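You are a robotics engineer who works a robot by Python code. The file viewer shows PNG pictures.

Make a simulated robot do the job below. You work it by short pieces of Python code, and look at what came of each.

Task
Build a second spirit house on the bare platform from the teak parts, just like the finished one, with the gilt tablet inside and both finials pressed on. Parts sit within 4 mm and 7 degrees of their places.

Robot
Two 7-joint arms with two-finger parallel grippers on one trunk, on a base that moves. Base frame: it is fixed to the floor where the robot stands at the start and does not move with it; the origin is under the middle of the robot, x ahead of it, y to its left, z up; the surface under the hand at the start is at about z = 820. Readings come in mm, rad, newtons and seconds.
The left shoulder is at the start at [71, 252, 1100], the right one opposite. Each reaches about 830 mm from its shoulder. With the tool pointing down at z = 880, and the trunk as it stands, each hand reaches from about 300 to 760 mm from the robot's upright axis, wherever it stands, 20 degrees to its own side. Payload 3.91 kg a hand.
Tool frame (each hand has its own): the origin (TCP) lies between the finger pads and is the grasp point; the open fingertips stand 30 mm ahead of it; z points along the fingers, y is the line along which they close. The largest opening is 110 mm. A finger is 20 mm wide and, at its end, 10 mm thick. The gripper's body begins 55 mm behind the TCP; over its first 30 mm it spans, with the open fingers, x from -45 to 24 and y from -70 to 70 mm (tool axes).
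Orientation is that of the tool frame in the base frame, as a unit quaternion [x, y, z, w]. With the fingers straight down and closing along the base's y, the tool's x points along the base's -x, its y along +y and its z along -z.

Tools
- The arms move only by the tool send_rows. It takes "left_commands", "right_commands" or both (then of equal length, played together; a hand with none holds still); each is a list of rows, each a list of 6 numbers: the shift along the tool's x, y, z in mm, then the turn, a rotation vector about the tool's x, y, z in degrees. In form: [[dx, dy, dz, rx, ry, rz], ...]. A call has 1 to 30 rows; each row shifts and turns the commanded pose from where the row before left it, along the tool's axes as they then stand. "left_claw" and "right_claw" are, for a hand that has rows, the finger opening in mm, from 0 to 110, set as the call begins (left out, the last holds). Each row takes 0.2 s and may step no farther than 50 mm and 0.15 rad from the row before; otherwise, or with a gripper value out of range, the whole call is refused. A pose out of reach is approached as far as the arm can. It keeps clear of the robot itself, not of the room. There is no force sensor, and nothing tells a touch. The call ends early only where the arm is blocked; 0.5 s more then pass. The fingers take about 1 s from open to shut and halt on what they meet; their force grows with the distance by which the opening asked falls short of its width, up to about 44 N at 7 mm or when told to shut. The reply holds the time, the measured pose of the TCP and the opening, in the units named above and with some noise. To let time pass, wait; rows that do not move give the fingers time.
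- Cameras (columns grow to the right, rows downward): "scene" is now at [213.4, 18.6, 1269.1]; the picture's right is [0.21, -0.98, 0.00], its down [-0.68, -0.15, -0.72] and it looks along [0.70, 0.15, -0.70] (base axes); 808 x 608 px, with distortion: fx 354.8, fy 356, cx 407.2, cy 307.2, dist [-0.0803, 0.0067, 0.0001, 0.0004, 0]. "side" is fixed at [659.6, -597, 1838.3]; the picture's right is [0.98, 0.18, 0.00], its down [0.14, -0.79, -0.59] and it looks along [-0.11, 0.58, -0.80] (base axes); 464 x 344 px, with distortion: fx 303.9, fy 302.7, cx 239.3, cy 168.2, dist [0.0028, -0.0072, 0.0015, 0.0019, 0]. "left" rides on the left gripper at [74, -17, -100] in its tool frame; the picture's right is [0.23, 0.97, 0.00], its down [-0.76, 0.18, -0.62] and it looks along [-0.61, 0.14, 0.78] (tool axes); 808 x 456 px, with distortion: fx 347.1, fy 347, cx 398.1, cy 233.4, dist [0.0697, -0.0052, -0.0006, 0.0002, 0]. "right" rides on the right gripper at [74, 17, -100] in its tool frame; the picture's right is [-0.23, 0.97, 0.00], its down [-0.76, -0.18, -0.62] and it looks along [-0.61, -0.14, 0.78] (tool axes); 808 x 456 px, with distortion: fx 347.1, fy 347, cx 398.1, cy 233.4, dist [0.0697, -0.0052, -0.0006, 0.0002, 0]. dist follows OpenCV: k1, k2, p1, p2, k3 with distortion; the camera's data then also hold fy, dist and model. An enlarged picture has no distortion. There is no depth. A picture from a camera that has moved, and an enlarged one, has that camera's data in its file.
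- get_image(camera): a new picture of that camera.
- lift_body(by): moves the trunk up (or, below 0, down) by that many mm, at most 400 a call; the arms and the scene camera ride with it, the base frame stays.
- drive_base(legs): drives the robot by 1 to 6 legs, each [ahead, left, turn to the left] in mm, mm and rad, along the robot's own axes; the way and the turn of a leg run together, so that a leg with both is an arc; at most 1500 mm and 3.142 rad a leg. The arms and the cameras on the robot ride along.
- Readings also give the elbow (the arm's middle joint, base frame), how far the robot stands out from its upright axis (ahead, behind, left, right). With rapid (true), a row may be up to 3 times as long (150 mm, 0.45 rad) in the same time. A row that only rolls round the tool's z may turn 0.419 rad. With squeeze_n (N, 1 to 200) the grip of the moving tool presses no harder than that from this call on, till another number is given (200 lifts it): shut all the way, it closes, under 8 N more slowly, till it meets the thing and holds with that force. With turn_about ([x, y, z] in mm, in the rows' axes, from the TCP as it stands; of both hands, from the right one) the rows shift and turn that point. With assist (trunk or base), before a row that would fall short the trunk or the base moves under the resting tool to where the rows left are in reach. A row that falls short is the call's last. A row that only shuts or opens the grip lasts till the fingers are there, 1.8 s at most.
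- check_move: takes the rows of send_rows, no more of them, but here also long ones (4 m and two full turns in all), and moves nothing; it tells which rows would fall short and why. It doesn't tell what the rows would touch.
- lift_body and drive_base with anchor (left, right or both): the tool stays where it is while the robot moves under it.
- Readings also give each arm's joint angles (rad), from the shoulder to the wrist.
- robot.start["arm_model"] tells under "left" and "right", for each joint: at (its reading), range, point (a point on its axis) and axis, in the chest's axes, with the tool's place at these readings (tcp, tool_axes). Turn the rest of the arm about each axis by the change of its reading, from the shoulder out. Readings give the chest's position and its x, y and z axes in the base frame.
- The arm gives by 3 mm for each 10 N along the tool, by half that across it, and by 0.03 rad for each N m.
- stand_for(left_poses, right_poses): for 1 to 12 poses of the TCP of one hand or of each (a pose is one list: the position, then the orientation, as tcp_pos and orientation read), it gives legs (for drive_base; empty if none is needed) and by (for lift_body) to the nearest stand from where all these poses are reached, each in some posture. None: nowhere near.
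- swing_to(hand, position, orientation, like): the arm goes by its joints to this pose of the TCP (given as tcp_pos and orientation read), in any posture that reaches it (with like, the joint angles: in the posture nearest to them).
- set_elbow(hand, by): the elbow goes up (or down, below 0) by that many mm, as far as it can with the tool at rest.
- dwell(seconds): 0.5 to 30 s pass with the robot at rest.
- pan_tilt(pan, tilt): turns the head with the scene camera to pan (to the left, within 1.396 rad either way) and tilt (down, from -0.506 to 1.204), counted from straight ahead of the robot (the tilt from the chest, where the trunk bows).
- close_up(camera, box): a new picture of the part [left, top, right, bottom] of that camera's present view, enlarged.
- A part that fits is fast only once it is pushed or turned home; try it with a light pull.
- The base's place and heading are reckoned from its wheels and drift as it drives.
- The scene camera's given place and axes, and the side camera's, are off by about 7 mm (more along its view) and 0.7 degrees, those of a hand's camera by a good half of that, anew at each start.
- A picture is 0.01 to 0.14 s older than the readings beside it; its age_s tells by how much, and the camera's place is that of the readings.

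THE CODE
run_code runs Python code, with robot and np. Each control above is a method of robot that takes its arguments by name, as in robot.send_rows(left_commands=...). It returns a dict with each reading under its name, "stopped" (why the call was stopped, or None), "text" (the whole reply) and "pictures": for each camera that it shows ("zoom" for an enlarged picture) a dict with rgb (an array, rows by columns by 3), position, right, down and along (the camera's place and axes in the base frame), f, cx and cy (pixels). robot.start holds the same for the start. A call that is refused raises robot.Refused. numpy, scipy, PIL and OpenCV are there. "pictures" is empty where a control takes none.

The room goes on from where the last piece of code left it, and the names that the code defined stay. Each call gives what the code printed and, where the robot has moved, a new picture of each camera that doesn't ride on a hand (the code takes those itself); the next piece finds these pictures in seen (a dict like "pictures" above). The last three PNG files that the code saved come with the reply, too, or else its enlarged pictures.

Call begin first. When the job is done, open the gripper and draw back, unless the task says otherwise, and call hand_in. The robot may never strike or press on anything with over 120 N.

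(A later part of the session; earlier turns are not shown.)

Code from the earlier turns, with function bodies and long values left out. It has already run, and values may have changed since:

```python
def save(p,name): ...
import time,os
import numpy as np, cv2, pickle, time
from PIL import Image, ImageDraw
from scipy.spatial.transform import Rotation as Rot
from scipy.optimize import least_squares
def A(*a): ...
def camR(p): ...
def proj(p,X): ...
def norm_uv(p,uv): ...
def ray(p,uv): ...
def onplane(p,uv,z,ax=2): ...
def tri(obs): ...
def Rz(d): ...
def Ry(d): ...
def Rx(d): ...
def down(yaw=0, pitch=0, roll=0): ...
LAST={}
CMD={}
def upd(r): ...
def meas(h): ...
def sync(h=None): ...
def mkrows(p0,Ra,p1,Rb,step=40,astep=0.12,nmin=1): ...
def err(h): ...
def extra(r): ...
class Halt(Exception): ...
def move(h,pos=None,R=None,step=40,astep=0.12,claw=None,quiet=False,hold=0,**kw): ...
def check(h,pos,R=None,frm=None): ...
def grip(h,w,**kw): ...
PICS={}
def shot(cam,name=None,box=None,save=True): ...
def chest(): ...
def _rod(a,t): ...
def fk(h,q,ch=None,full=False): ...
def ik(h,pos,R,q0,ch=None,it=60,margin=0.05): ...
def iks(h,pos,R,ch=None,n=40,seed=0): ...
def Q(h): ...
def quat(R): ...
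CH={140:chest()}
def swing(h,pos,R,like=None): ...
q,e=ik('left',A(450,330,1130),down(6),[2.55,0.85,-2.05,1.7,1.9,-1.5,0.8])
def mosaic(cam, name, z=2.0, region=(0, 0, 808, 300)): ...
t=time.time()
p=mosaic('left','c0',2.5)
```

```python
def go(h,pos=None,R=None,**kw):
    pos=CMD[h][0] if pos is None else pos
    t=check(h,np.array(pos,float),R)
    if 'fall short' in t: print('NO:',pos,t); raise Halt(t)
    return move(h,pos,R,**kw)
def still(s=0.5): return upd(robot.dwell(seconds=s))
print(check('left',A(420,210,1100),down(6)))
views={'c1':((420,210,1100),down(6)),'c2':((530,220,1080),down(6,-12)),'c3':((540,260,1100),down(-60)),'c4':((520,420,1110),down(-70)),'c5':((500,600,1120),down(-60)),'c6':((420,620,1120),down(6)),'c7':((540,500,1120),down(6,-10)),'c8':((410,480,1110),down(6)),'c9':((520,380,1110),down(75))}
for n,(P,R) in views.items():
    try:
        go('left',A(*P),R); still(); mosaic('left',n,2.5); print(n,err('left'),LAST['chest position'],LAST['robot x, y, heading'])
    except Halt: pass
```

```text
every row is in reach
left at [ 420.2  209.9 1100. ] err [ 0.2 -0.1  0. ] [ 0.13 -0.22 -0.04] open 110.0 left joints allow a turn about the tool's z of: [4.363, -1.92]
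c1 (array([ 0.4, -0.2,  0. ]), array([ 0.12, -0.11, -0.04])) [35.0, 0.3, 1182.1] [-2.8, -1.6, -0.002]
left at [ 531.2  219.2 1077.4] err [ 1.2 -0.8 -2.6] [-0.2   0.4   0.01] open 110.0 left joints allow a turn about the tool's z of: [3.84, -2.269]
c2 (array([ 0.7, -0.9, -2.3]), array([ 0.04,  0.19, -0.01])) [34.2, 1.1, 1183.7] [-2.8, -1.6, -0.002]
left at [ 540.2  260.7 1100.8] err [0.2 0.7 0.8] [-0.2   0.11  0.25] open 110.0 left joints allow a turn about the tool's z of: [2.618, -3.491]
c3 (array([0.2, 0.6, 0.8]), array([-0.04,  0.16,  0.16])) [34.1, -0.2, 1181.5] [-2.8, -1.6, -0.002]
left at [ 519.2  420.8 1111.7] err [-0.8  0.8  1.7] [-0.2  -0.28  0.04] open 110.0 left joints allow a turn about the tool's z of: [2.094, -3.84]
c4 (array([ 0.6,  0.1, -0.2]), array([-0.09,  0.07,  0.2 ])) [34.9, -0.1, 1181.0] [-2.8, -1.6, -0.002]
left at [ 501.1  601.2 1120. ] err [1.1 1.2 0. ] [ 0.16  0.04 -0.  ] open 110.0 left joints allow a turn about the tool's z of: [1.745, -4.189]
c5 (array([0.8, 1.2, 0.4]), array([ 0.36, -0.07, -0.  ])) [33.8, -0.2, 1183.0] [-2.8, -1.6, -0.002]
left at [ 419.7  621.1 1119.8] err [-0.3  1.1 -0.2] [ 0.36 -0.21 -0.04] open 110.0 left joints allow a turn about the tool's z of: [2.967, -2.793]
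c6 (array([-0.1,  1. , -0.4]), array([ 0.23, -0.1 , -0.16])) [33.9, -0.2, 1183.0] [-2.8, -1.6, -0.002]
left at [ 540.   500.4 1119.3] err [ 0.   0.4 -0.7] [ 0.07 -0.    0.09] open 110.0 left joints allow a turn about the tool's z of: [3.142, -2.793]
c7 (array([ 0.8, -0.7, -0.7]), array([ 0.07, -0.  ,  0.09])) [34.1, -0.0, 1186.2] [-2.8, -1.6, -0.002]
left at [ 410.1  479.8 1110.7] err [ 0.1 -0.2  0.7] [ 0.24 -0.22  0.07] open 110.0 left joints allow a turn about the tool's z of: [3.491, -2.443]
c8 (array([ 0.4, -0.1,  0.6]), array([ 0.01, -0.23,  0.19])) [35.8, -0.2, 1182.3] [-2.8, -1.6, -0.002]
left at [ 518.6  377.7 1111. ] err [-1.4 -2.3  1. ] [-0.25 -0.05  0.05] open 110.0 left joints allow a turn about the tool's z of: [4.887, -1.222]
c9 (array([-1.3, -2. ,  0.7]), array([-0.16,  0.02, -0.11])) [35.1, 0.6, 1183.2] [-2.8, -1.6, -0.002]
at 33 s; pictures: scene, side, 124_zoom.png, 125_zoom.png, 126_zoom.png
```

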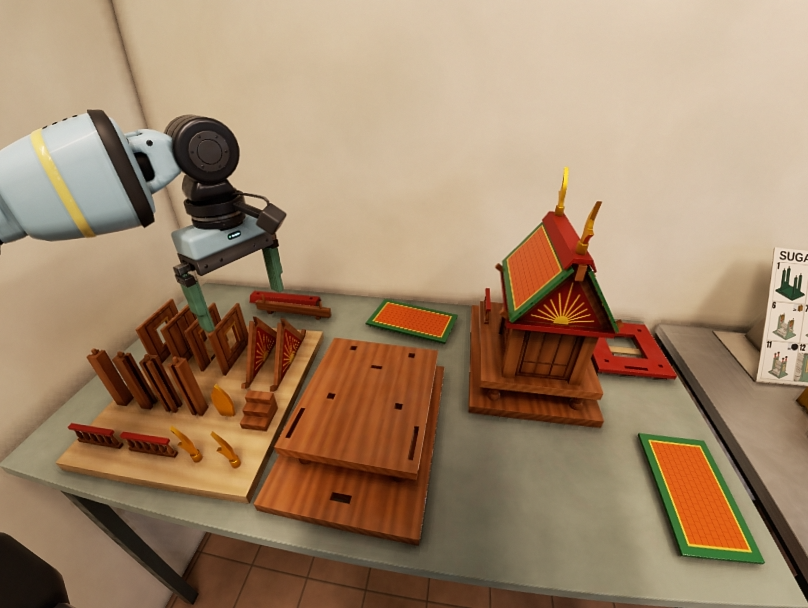

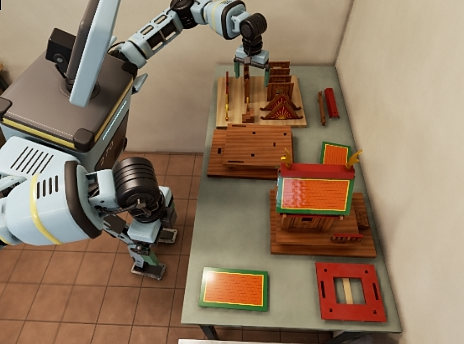

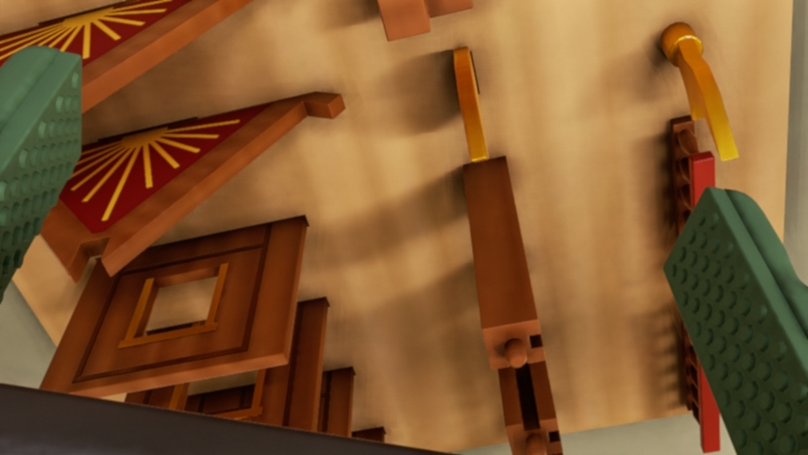

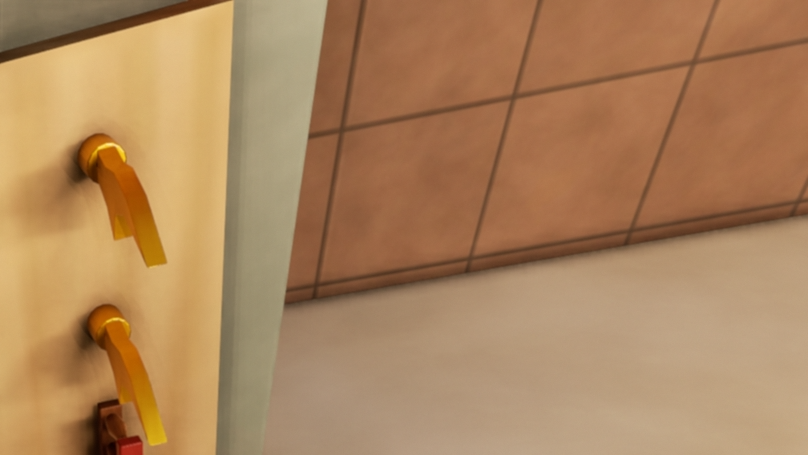

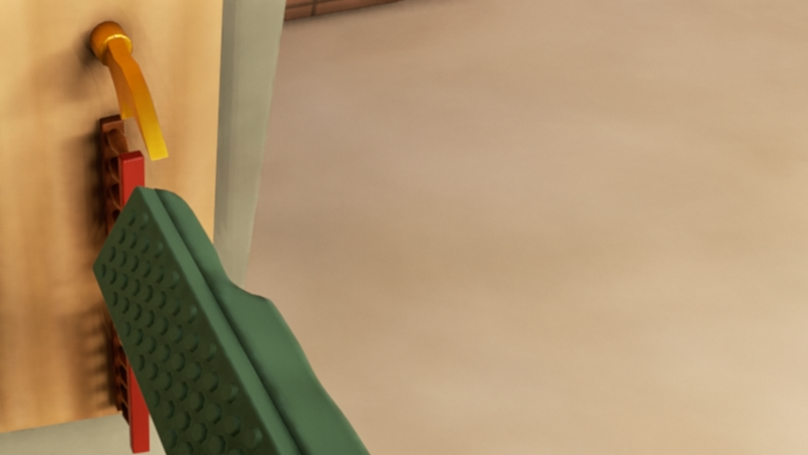

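```python
os.makedirs('v',exist_ok=True)
for n in ['c%d'%i for i in range(10)]: save(PICS[n],'v/'+n+'.png')
pickle.dump(PICS,open('pics.pkl','wb'))
save(PICS['c1'],'a.png');save(PICS['c2'],'b.png');save(PICS['c3'],'c.png')
```

```text
at 33 s; pictures: a.png, b.png, c.png
```

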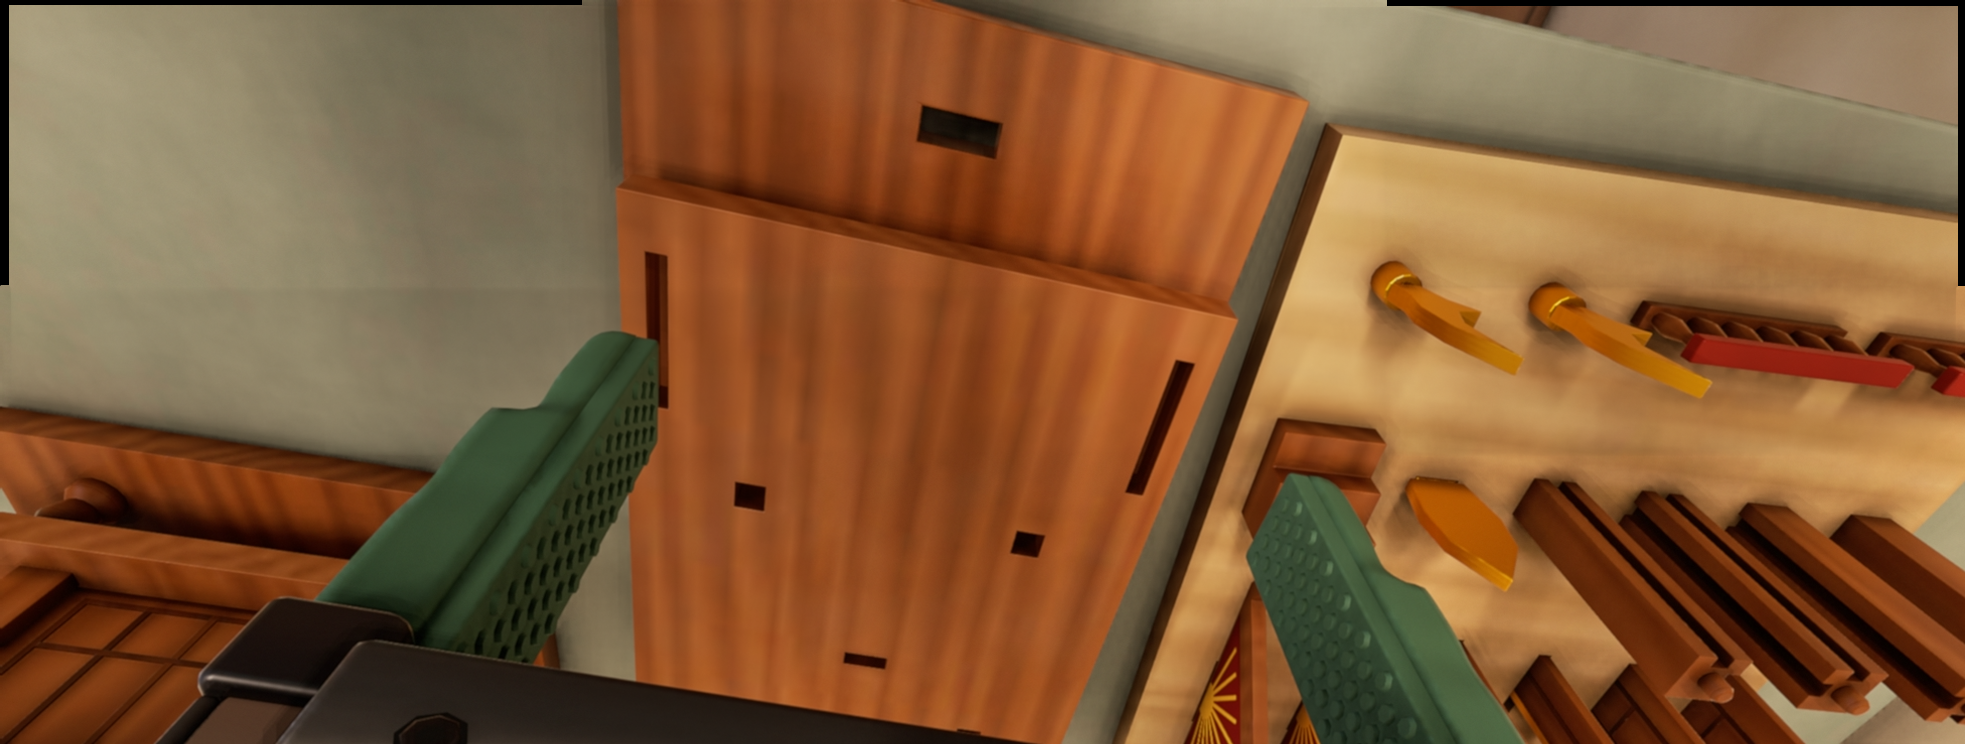

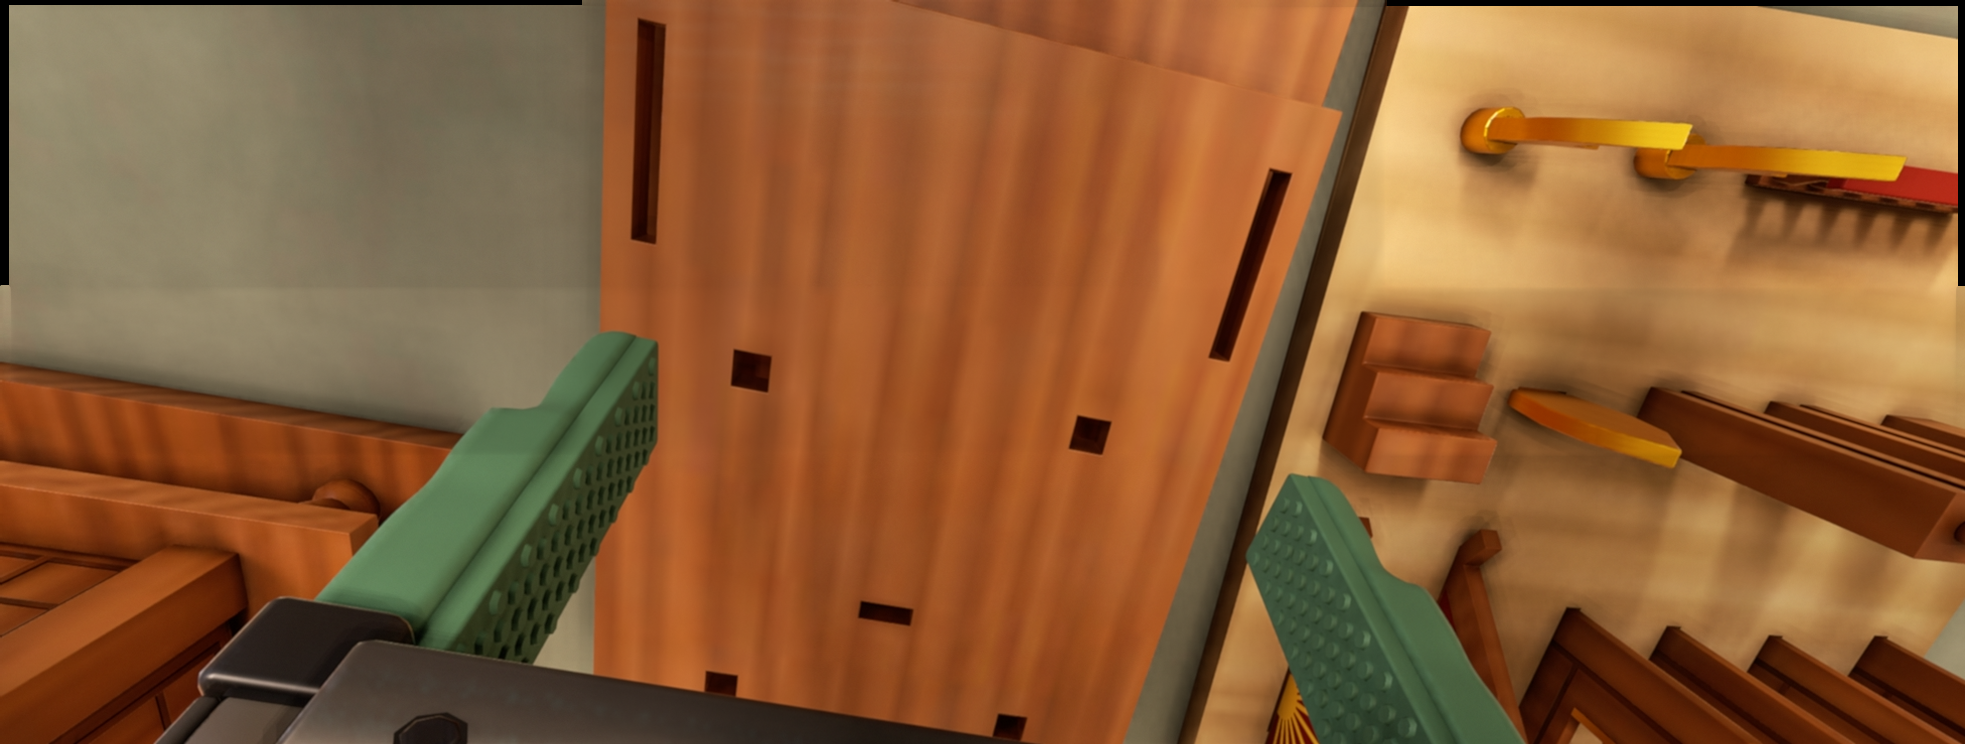

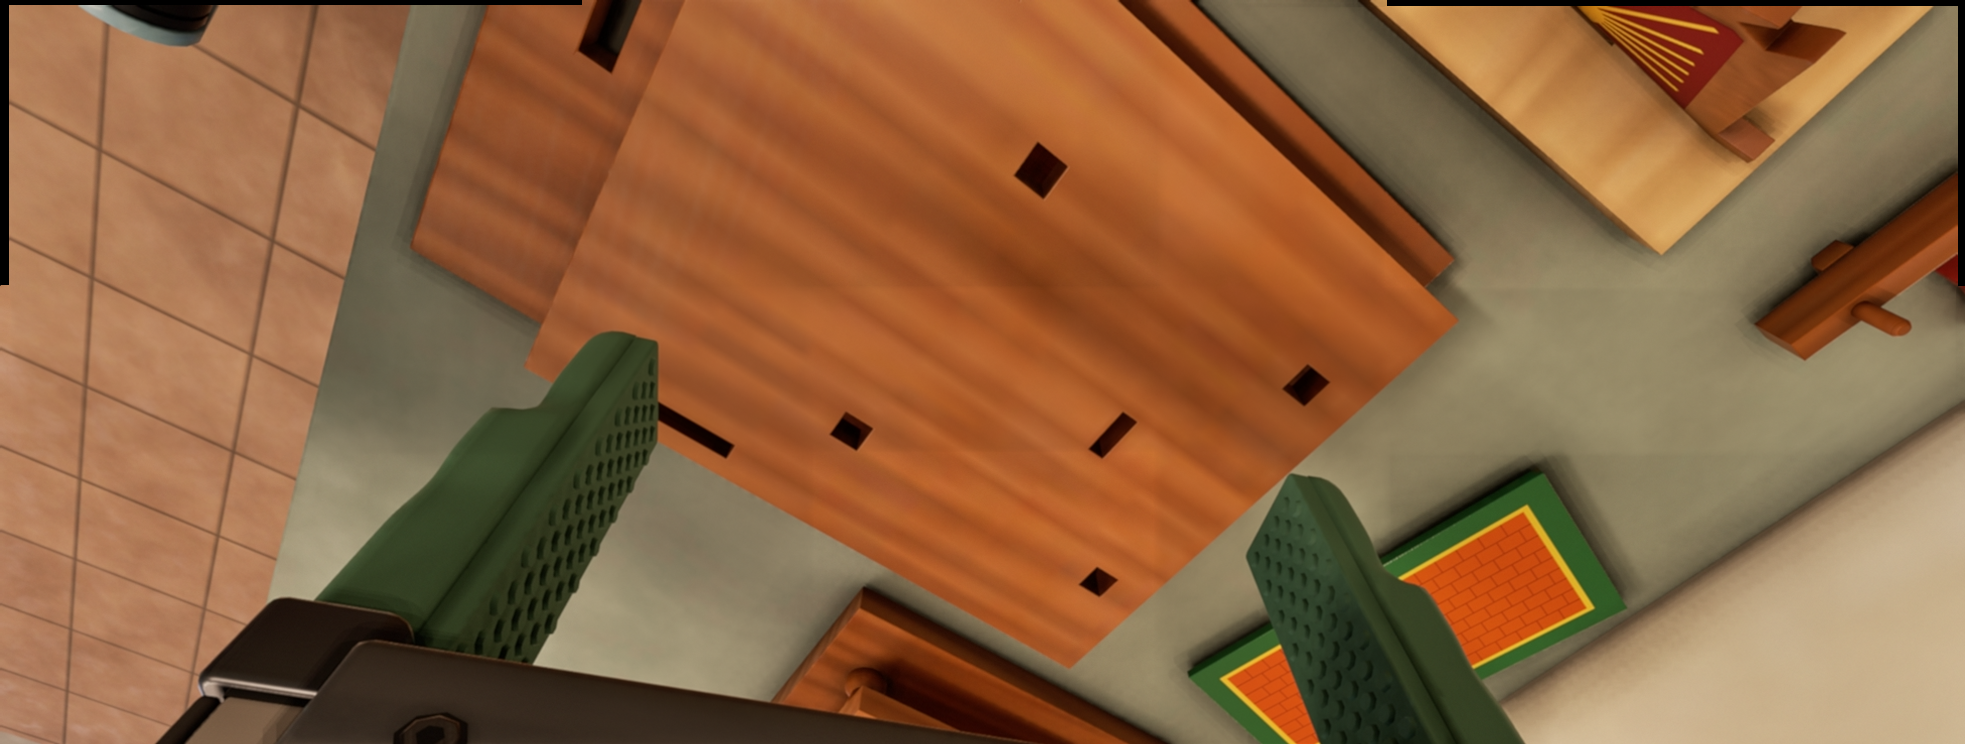

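View /workdir/runs/start0/v/c4.png

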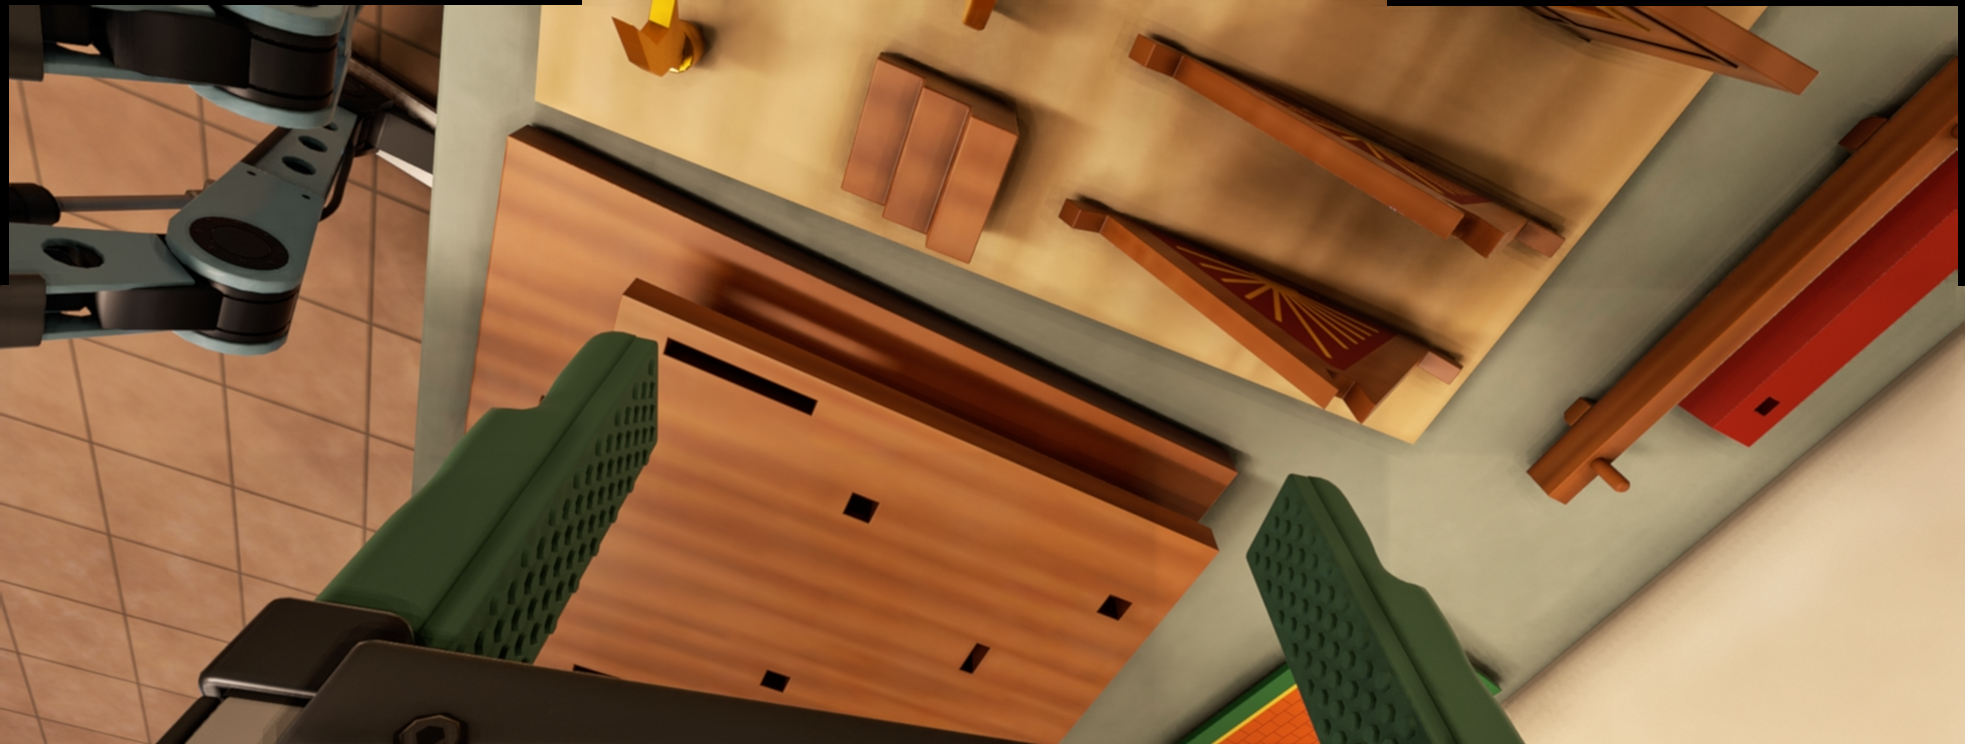

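View /workdir/runs/start0/v/c5.png

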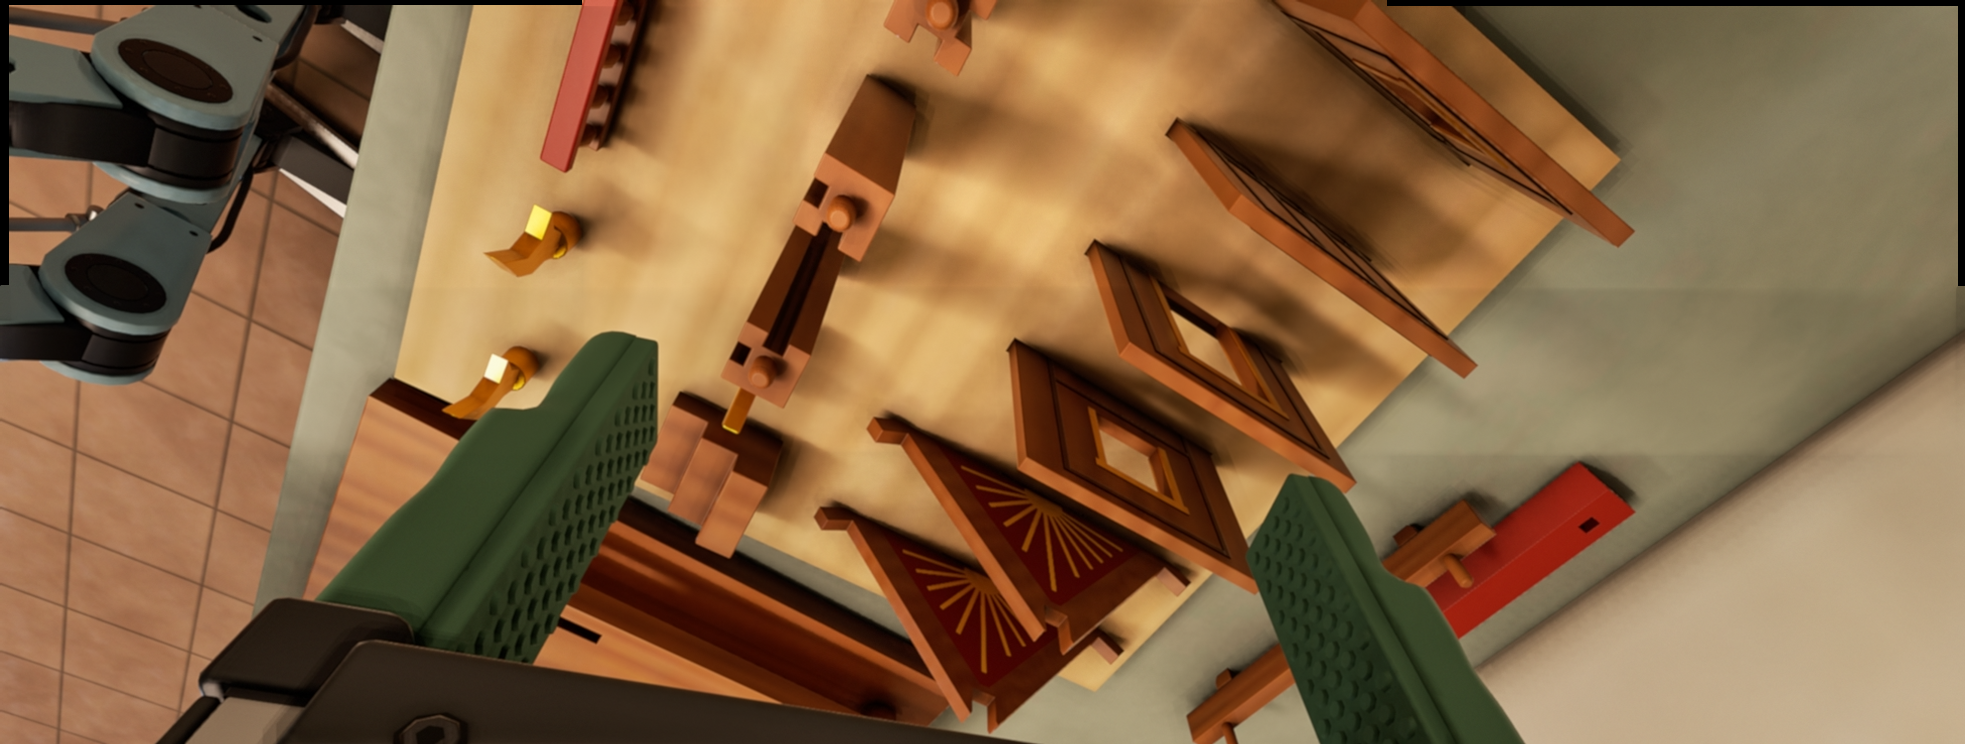

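View /workdir/runs/start0/v/c6.png

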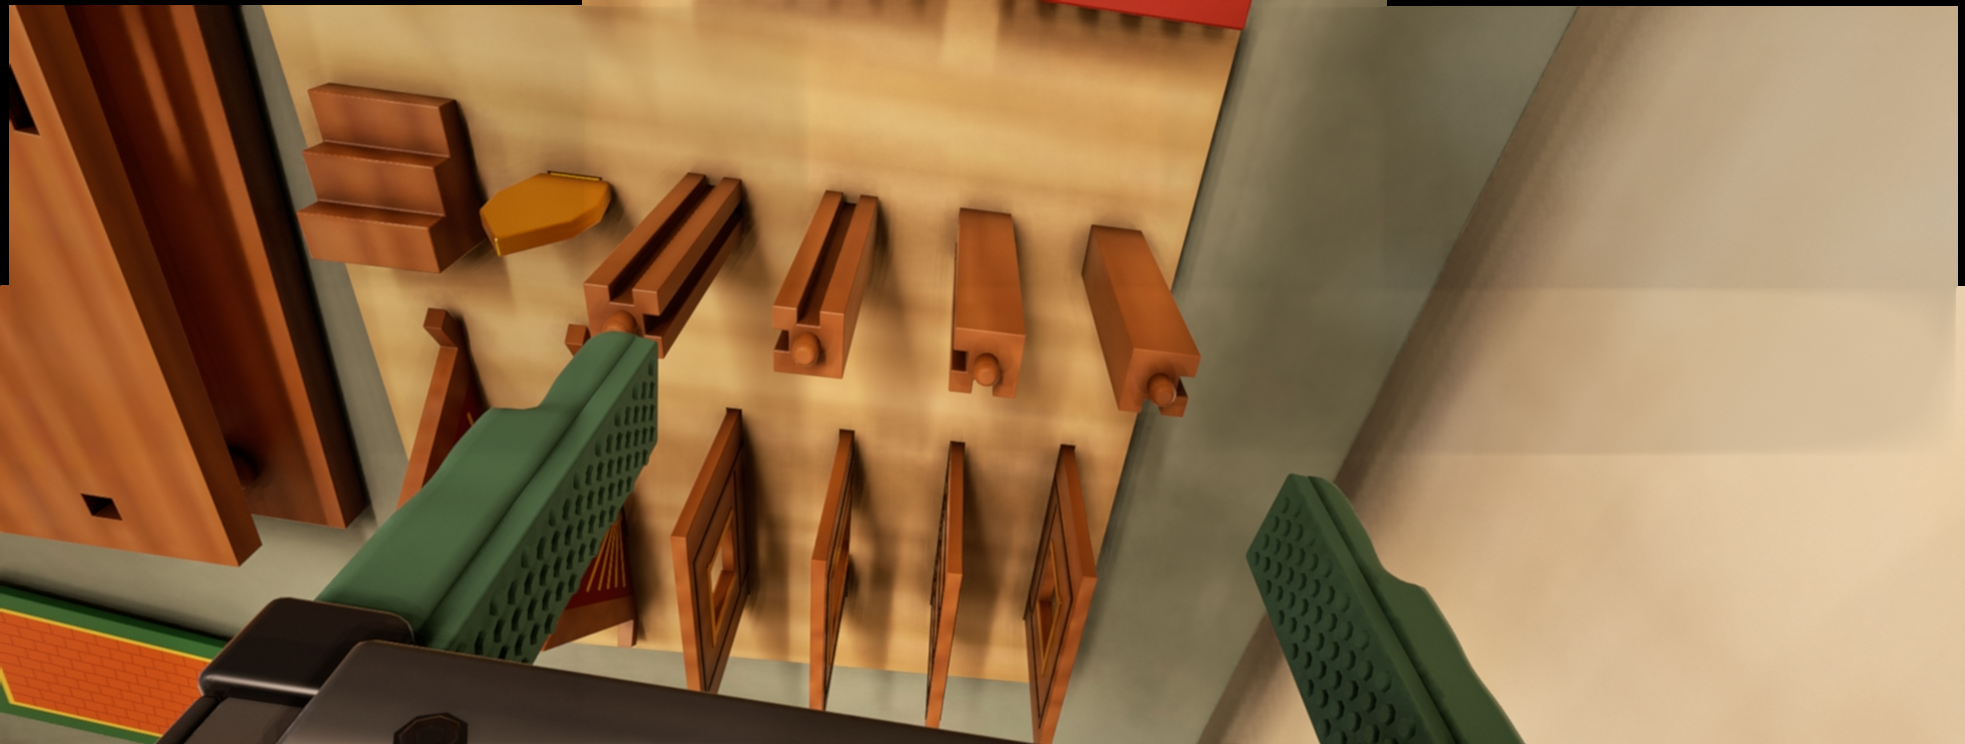

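View /workdir/runs/start0/v/c7.png

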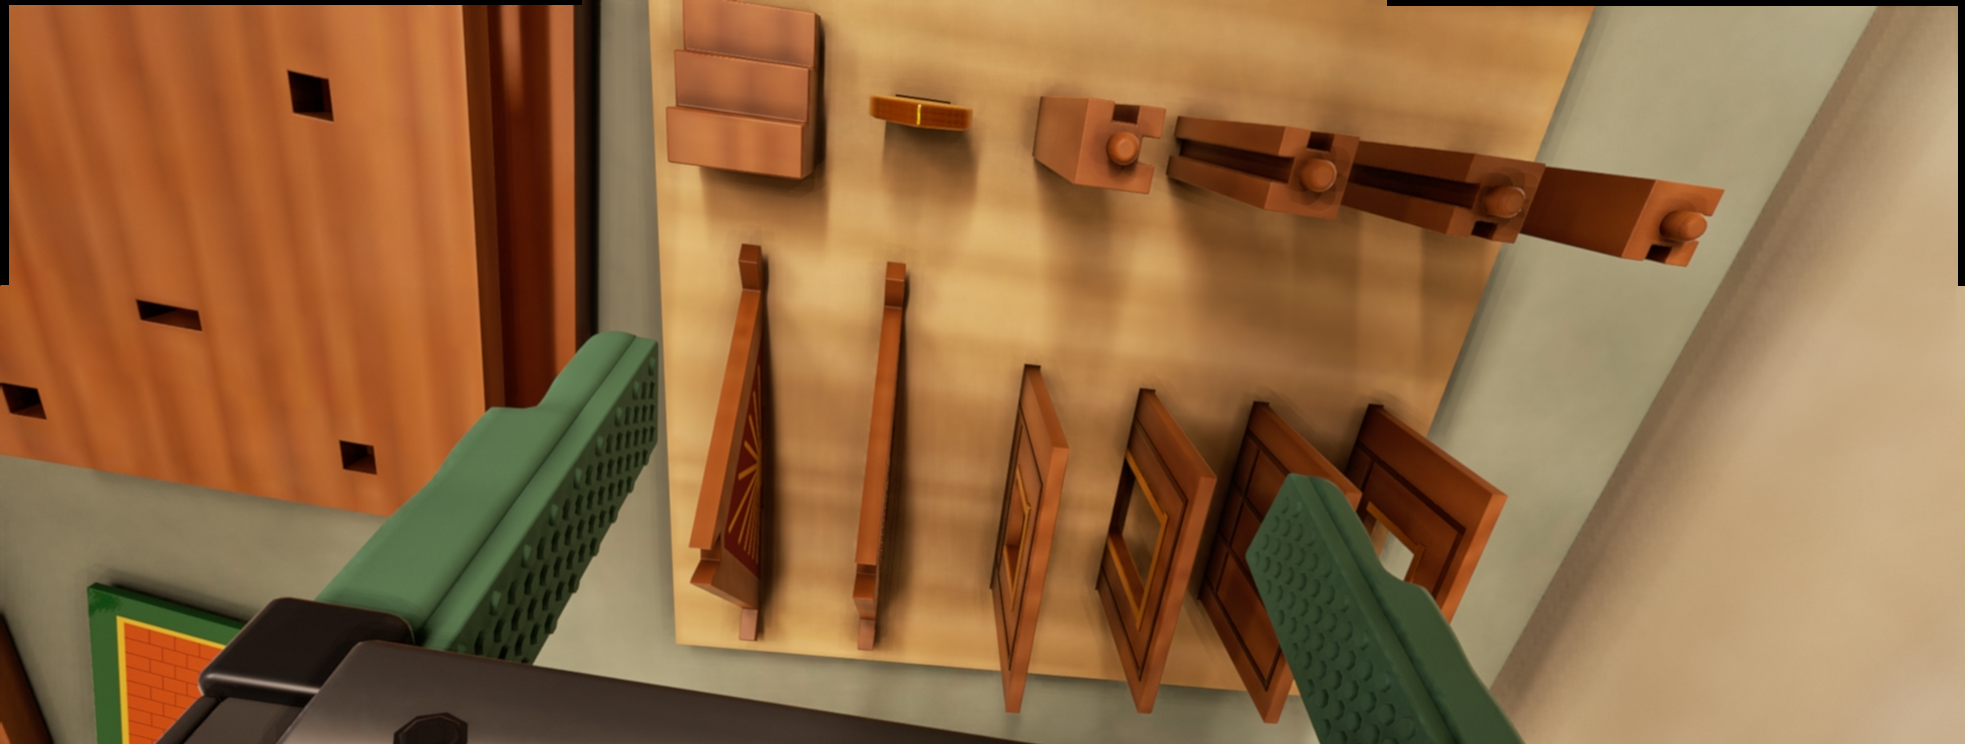

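View /workdir/runs/start0/v/c8.png

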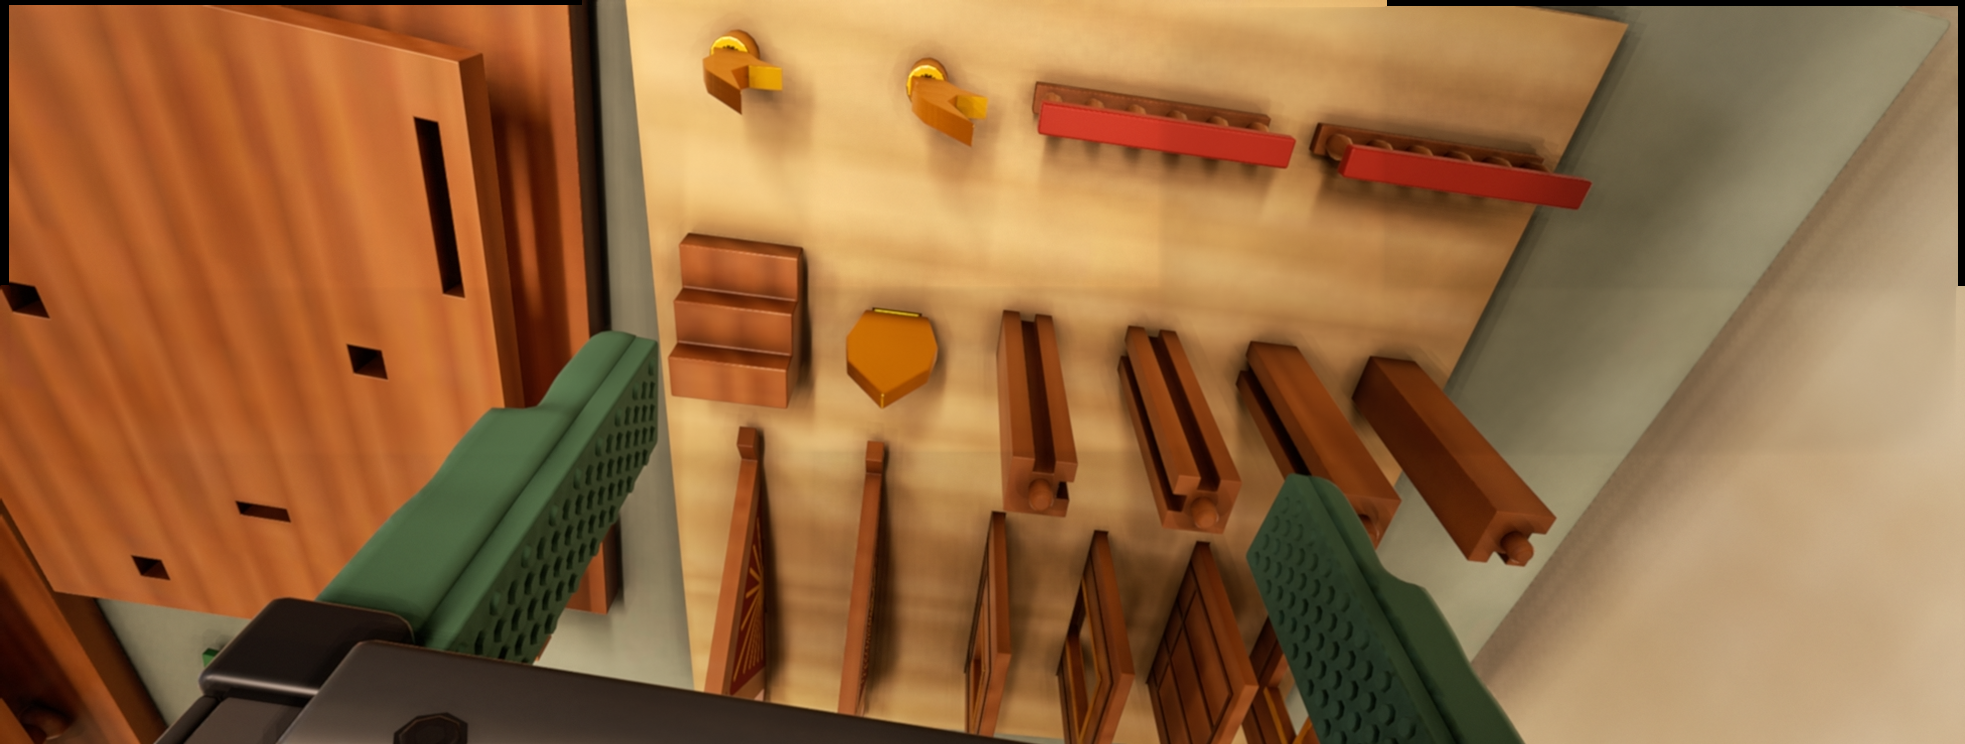

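```python
obs={
'c0':dict(dFL=(948,90),dBL=(853,649),FR=(475,309),FL=(779,367),BL=(760,601),tBR=(948,695),sR=(1041,398),sL=(1146,409)),
'c1':dict(dFR=(617,188),dFL=(1237,319),bFL=(1308,102),FR=(750,496),FL=(1027,544),T=(865,661),tFR=(1342,135)),
'c2':dict(dFL=(1342,112),FR=(751,370),FL=(1090,435),T=(886,613),BL=(1010,726),sR=(1366,471),sL=(1479,483)),
'c3':dict(dFR=(525,366),dBR=(1071,667),dBL=(1459,320),FL=(1041,170),FR=(851,431),T=(1112,435),BL=(1306,385),BR=(1098,582),tBR=(1662,254)),
'c4':dict(dFL=(624,294),dBL=(1218,549),FL=(861,507),FR=(775,680),T=(974,658),BL=(1114,607),tBR=(1412,443),tFR=(535,101),sR=(970,263),sL=(1016,134),bFL=(510,135)),
'c5':dict(tBR=(1096,690),bFL=(370,397),sR=(731,558),sL=(769,486)),
'c6':dict(dBL=(240,565),BL=(101,506),sR=(309,258),sL=(439,272)),
'c7':dict(FL=(310,96),T=(168,314),BL=(358,457),BR=(24,401),tBR=(676,643),sR=(668,161),sL=(801,179)),
'c8':dict(dFL=(459,62),FL=(367,362),T=(263,511),BR=(150,567),dBR=(54,590),sR=(671,394),sL=(786,407))}
names=sorted({k for o in obs.values() for k in o})
def corr(p,d):
    q=dict(p); R=camR(p); q['position']=p['position']+R.T@d[:3]
    R2=Rot.from_rotvec(np.radians(d[3:6])).as_matrix()@R
    q['right'],q['down'],q['along']=R2
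    if len(d)>6: q['f']=p['f']*(1+d[6]/100)
    return q
X0=np.array([tri([(PICS[v],o[n]) for v,o in obs.items() if n in o])[0] for n in names])
def res(x,nd):
    d=x[:nd]; X=x[nd:].reshape(-1,3); out=[]
    for v,o in obs.items():
        p=corr(PICS[v],d); out.append((proj(p,X[[names.index(k) for k in o]])-np.array(list(o.values()))).ravel())
    return np.concatenate(out)
print('before',res(np.r_[np.zeros(6),X0.ravel()],6).std())
for nd in(7,6):
    s=least_squares(res,np.r_[np.zeros(nd),X0.ravel()],args=(nd,),loss='soft_l1')
    C=np.linalg.inv(s.jac.T@s.jac)*s.fun.var()
    print(s.x[:nd],np.sqrt(np.diag(C))[:nd],s.fun.std())
for n,X in zip(names,s.x[6:].reshape(-1,3)): print(n,X)
i=0
for v,o in obs.items():
    f=s.fun[i:i+2*len(o)].reshape(-1,2); i+=2*len(o); print(v,f.mean(0),f.std(0))
```

```text
before 4.7808965486727635
[  0.21   2.47 -14.23   0.18   0.18  -0.08   0.25] [0.85 1.17 3.07 0.17 0.11 0.05 0.68] 1.3352208977720752
[  0.12   2.48 -13.25   0.16   0.17  -0.08] [0.82 1.17 1.49 0.17 0.11 0.05] 1.3327667919356392
BL [681.   295.75 902.84]
BR [698.92 173.66 898.43]
FL [551.94 279.82 902.32]
FR [566.16 160.58 903.39]
T [643.67 230.63 902.26]
bFL [365.69 322.69 845.77]
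dBL [699.68 348.39 902.11]
dBR [728.4  128.33 900.26]
dFL [431.53 315.54 902.02]
dFR [458.83  97.52 903.38]
sL [525.65 437.6  889.41]
sR [535.56 391.39 890.08]
tBR [773.12 424.19 846.58]
tFR [370.81 340.58 847.14]
c0 [ 0.62 -0.52] [0.93 0.33]
c1 [-0.27 -0.58] [0.36 0.89]
c2 [-0.33  0.63] [0.31 0.51]
c3 [-0.23 -1.  ] [0.83 0.56]
c4 [0.68 1.68] [0.96 1.03]
c5 [-2.33 -1.85] [0.66 1.68]
c6 [1.33 0.31] [1.31 0.21]
c7 [-0.32 -1.46] [0.63 1.69]
c8 [0.2  1.32] [0.48 1.02]
at 33 s; pictures: none, as the robot has not moved
```

```python
def toolpose(p):
    h=p['cam']; s=p['state']; return np.array(s[h+'_tcp_pos']),Rot.from_quat(s[h+'_orientation']).as_matrix()
for n in ['c0','c3','c5','c7']:
    p=PICS[n]; t,R=toolpose(p); print(R.T@(p['position']-t),(camR(p)@R).ravel()*100)
p=PICS['c0']; t,R=toolpose(p)
tips=np.array([[10,-55,30],[-10,-55,30],[10,55,30],[-10,55,30]])@R.T+t
print(proj(p,tips)); print(proj(corr(p,s.x[:6]),tips))
a=shot('left',box=[200,110,330,200]); b=shot('left',box=[470,170,600,260])
print(a['f'],a['cx'],a['cy'],b['f'],b['cx'],b['cy'])
Image.fromarray(np.hstack([a['rgb'],b['rgb']])).save('a.png'); print(a['rgb'].shape)
for P,R in [((560,300,1060),down(6,-35)),((400,250,1050),down(6,30)),((500,350,1060),down(6,0,35)),((500,200,1060),down(6,0,-35)),((500,350,1060),down(6,0,-35)),((500,200,1060),down(6,0,35))]:
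    print(P,check('left',A(*P),R),R[:,2])
```

```text
[  73.75  -16.82 -100.89] [ 22.72  97.39   0.1  -76.08  17.82 -62.41 -60.78  14.1   78.14]
[ 73.57 -17.48 -99.8 ] [ 22.72  97.38   0.11 -76.11  17.83 -62.36 -60.76  14.09  78.17]
[ 74.09 -16.9  -99.22] [ 22.83  97.36   0.07 -76.1   17.89 -62.37 -60.73  14.2   78.17]
[ 73.   -17.26 -99.36] [ 22.74  97.39  -0.01 -76.12  17.76 -62.38 -60.74  14.2   78.17]
[[ 637.58  318.35]
 [ 638.02  429.96]
 [1293.69  458.68]
 [1245.25  549.25]]
[[ 668.81  324.76]
 [ 667.28  426.59]
 [1269.83  451.92]
 [1226.82  536.13]]
1766.7 1068.9 621.1 1765.2 -279.9 320.5
(455, 808, 3)
(560, 300, 1060) every row is in reach [-0.57 -0.06 -0.82]
(400, 250, 1050) every row is in reach [ 0.5   0.05 -0.87]
(500, 350, 1060) every row is in reach [-0.06  0.57 -0.82]
(500, 200, 1060) every row is in reach [ 0.06 -0.57 -0.82]
(500, 350, 1060) every row is in reach [ 0.06 -0.57 -0.82]
(500, 200, 1060) every row is in reach [-0.06  0.57 -0.82]
at 33 s; pictures: scene, side, a.png
```

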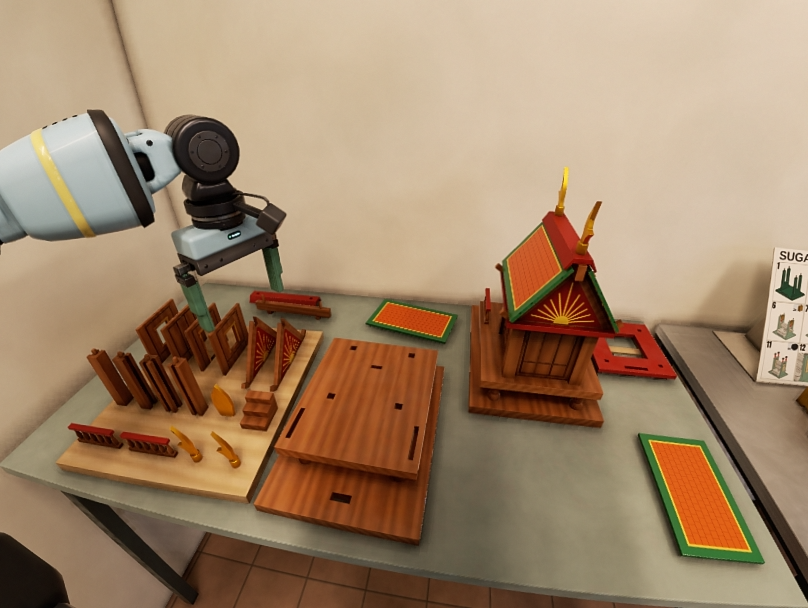

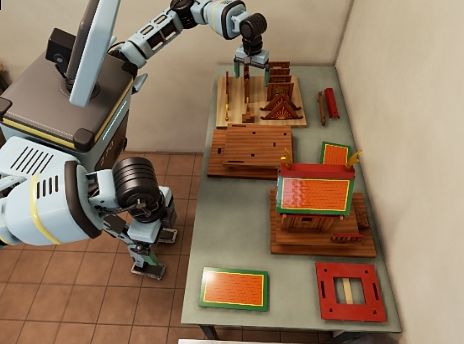

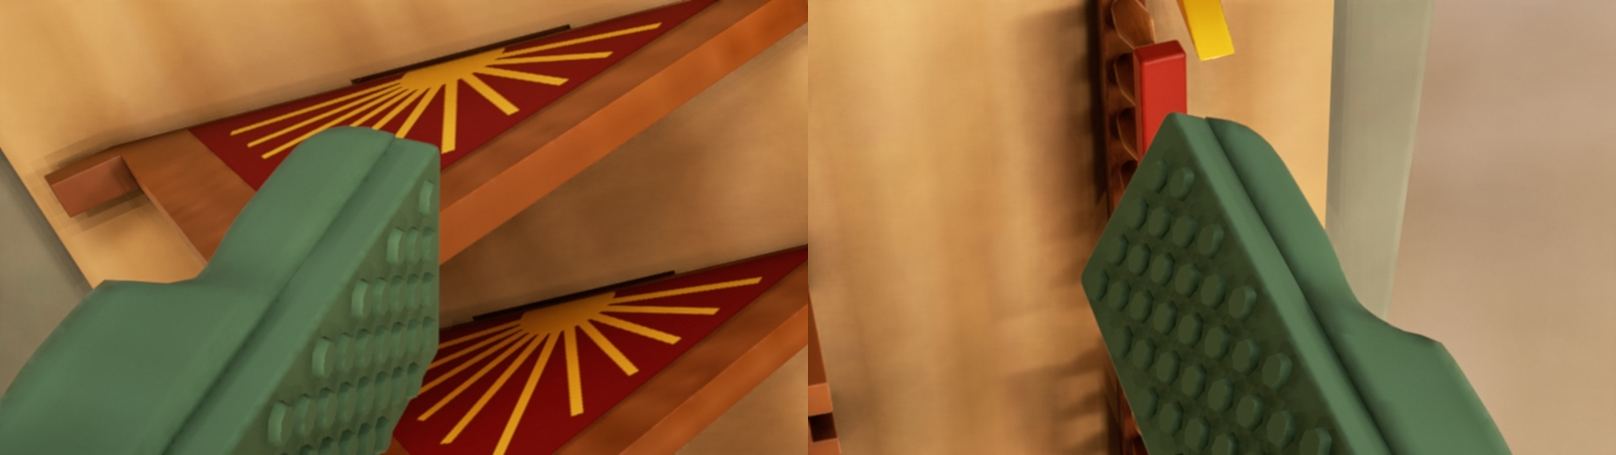

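```python
go('left',A(500,200,1080),down(6,0,35))
for i in range(4):
    p=shot('left',box=[200,110,330,200]); print('pic',p['position'],p['age_s'])
for i in range(8):
    still(0.5); t,R=meas('left'); p=shot('left',box=[200,110,330,200]); print(LAST['time_s'],t,t+R@A(74,-17,-100),p['position'],p['along']*100,LAST['chest position'])
Image.new('RGB',(8,8)).save('a.png')
```

```text
left at [ 501.5  200.5 1079.1] err [ 1.5  0.5 -0.9] [-0.17  0.24  0.09] open 110.0 left joints allow a turn about the tool's z of: [4.189, -1.92]
pic [ 436.6  120.4 1153. ] 0.043
pic [ 436.6  120.4 1153. ] 0.043
pic [ 436.6  120.4 1153. ] 0.043
pic [ 436.6  120.4 1153. ] 0.043
36.8 [ 501.6  200.5 1079.1] [ 436.08  122.01 1151.98] [ 436.8  120.4 1153. ] [ 54.08  62.28 -56.54] [35.1, 0.4, 1181.1]
37.3 [ 501.6  200.5 1079.1] [ 436.08  122.01 1151.98] [ 436.8  120.4 1153. ] [ 54.07  62.3  -56.54] [35.1, 0.3, 1181.1]
37.8 [ 501.6  200.5 1079.1] [ 436.08  122.01 1151.98] [ 436.8  120.4 1153. ] [ 54.07  62.3  -56.54] [35.1, 0.3, 1181.1]
38.3 [ 501.6  200.5 1079.1] [ 436.08  122.01 1151.98] [ 436.8  120.4 1153.1] [ 54.07  62.3  -56.54] [35.1, 0.3, 1181.1]
38.8 [ 501.6  200.5 1079.1] [ 436.08  122.01 1151.98] [ 436.8  120.4 1153. ] [ 54.07  62.3  -56.54] [35.1, 0.3, 1181.1]
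39.3 [ 501.6  200.5 1079.1] [ 436.08  122.01 1151.98] [ 436.8  120.4 1153. ] [ 54.07  62.3  -56.54] [35.1, 0.3, 1181.1]
39.8 [ 501.6  200.5 1079.1] [ 436.08  122.01 1151.98] [ 436.8  120.4 1153. ] [ 54.07  62.3  -56.54] [35.1, 0.3, 1181.1]
40.3 [ 501.6  200.5 1079.1] [ 436.08  122.01 1151.98] [ 436.8  120.4 1153. ] [ 54.07  62.3  -56.54] [35.1, 0.3, 1181.1]
at 40 s; pictures: scene, side, a.png
```

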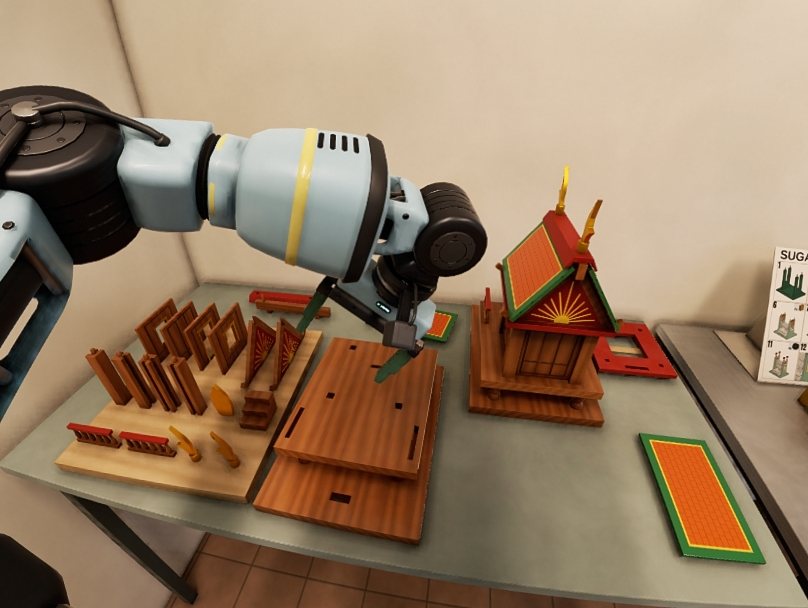

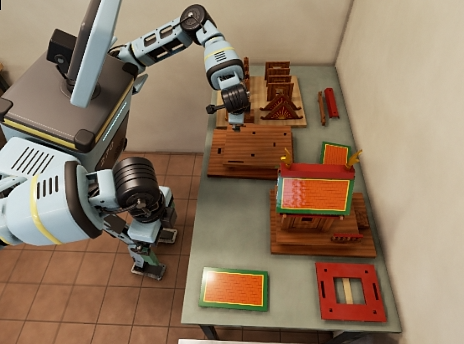

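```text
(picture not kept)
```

```python
mosaic('left','d0',2.5)
views={'d1':((560,240,1080),down(6,-35)),'d2':((430,220,1060),down(6,15)),'d3':((500,330,1080),down(6,0,-35)),'d4':((600,300,1060),down(-84,-10)),'d5':((560,200,1060),down(60,-15)),'d6':((520,220,1000),down(6)),'d7':((600,230,1000),down(6))}
for n,(P,R) in views.items():
    try:
        go('left',A(*P),R,quiet=True); still(); mosaic('left',n,2.5); t,R=meas('left'); print(n,*err('left'),PICS[n]['position']-(t+R@A(74,-17,-100)))
    except Halt: pass
ims=[cv2.resize(PICS['d%d'%i]['rgb'],None,fx=0.3,fy=0.3,interpolation=cv2.INTER_AREA) for i in range(8)]
Image.fromarray(np.vstack([np.hstack(ims[i:i+2]) for i in range(0,8,2)])).save('a.png')
```

```text
d1 [ 0.   0.6 -0.1] [-0.04  0.2   0.02] [ 0.73  0.17 -1.18]
d2 [ 1.6 -0.8  0.7] [-0.09 -0.08  0.  ] [-0.84  0.46 -1.85]
d3 [ 0.4  0.4 -0.3] [-0.1   0.08 -0.01] [ 0.1   0.27 -0.01]
d4 [ 0.1 -0.6 -0.7] [ 0.24 -0.02 -0.06] [-1.81  0.8  -1.34]
d5 [ 1.4 -1.9 -0.9] [0.08 0.18 0.14] [-1.01  0.17  0.6 ]
d6 [ 1.8 -0.1  0. ] [0.34 0.13 0.19] [-0.4   0.87 -0.92]
d7 [-2.5  1.7 -1.4] [0.34 0.13 0.19] [ 0.5  -1.23  0.28]
at 61 s; pictures: scene, side, a.png
```

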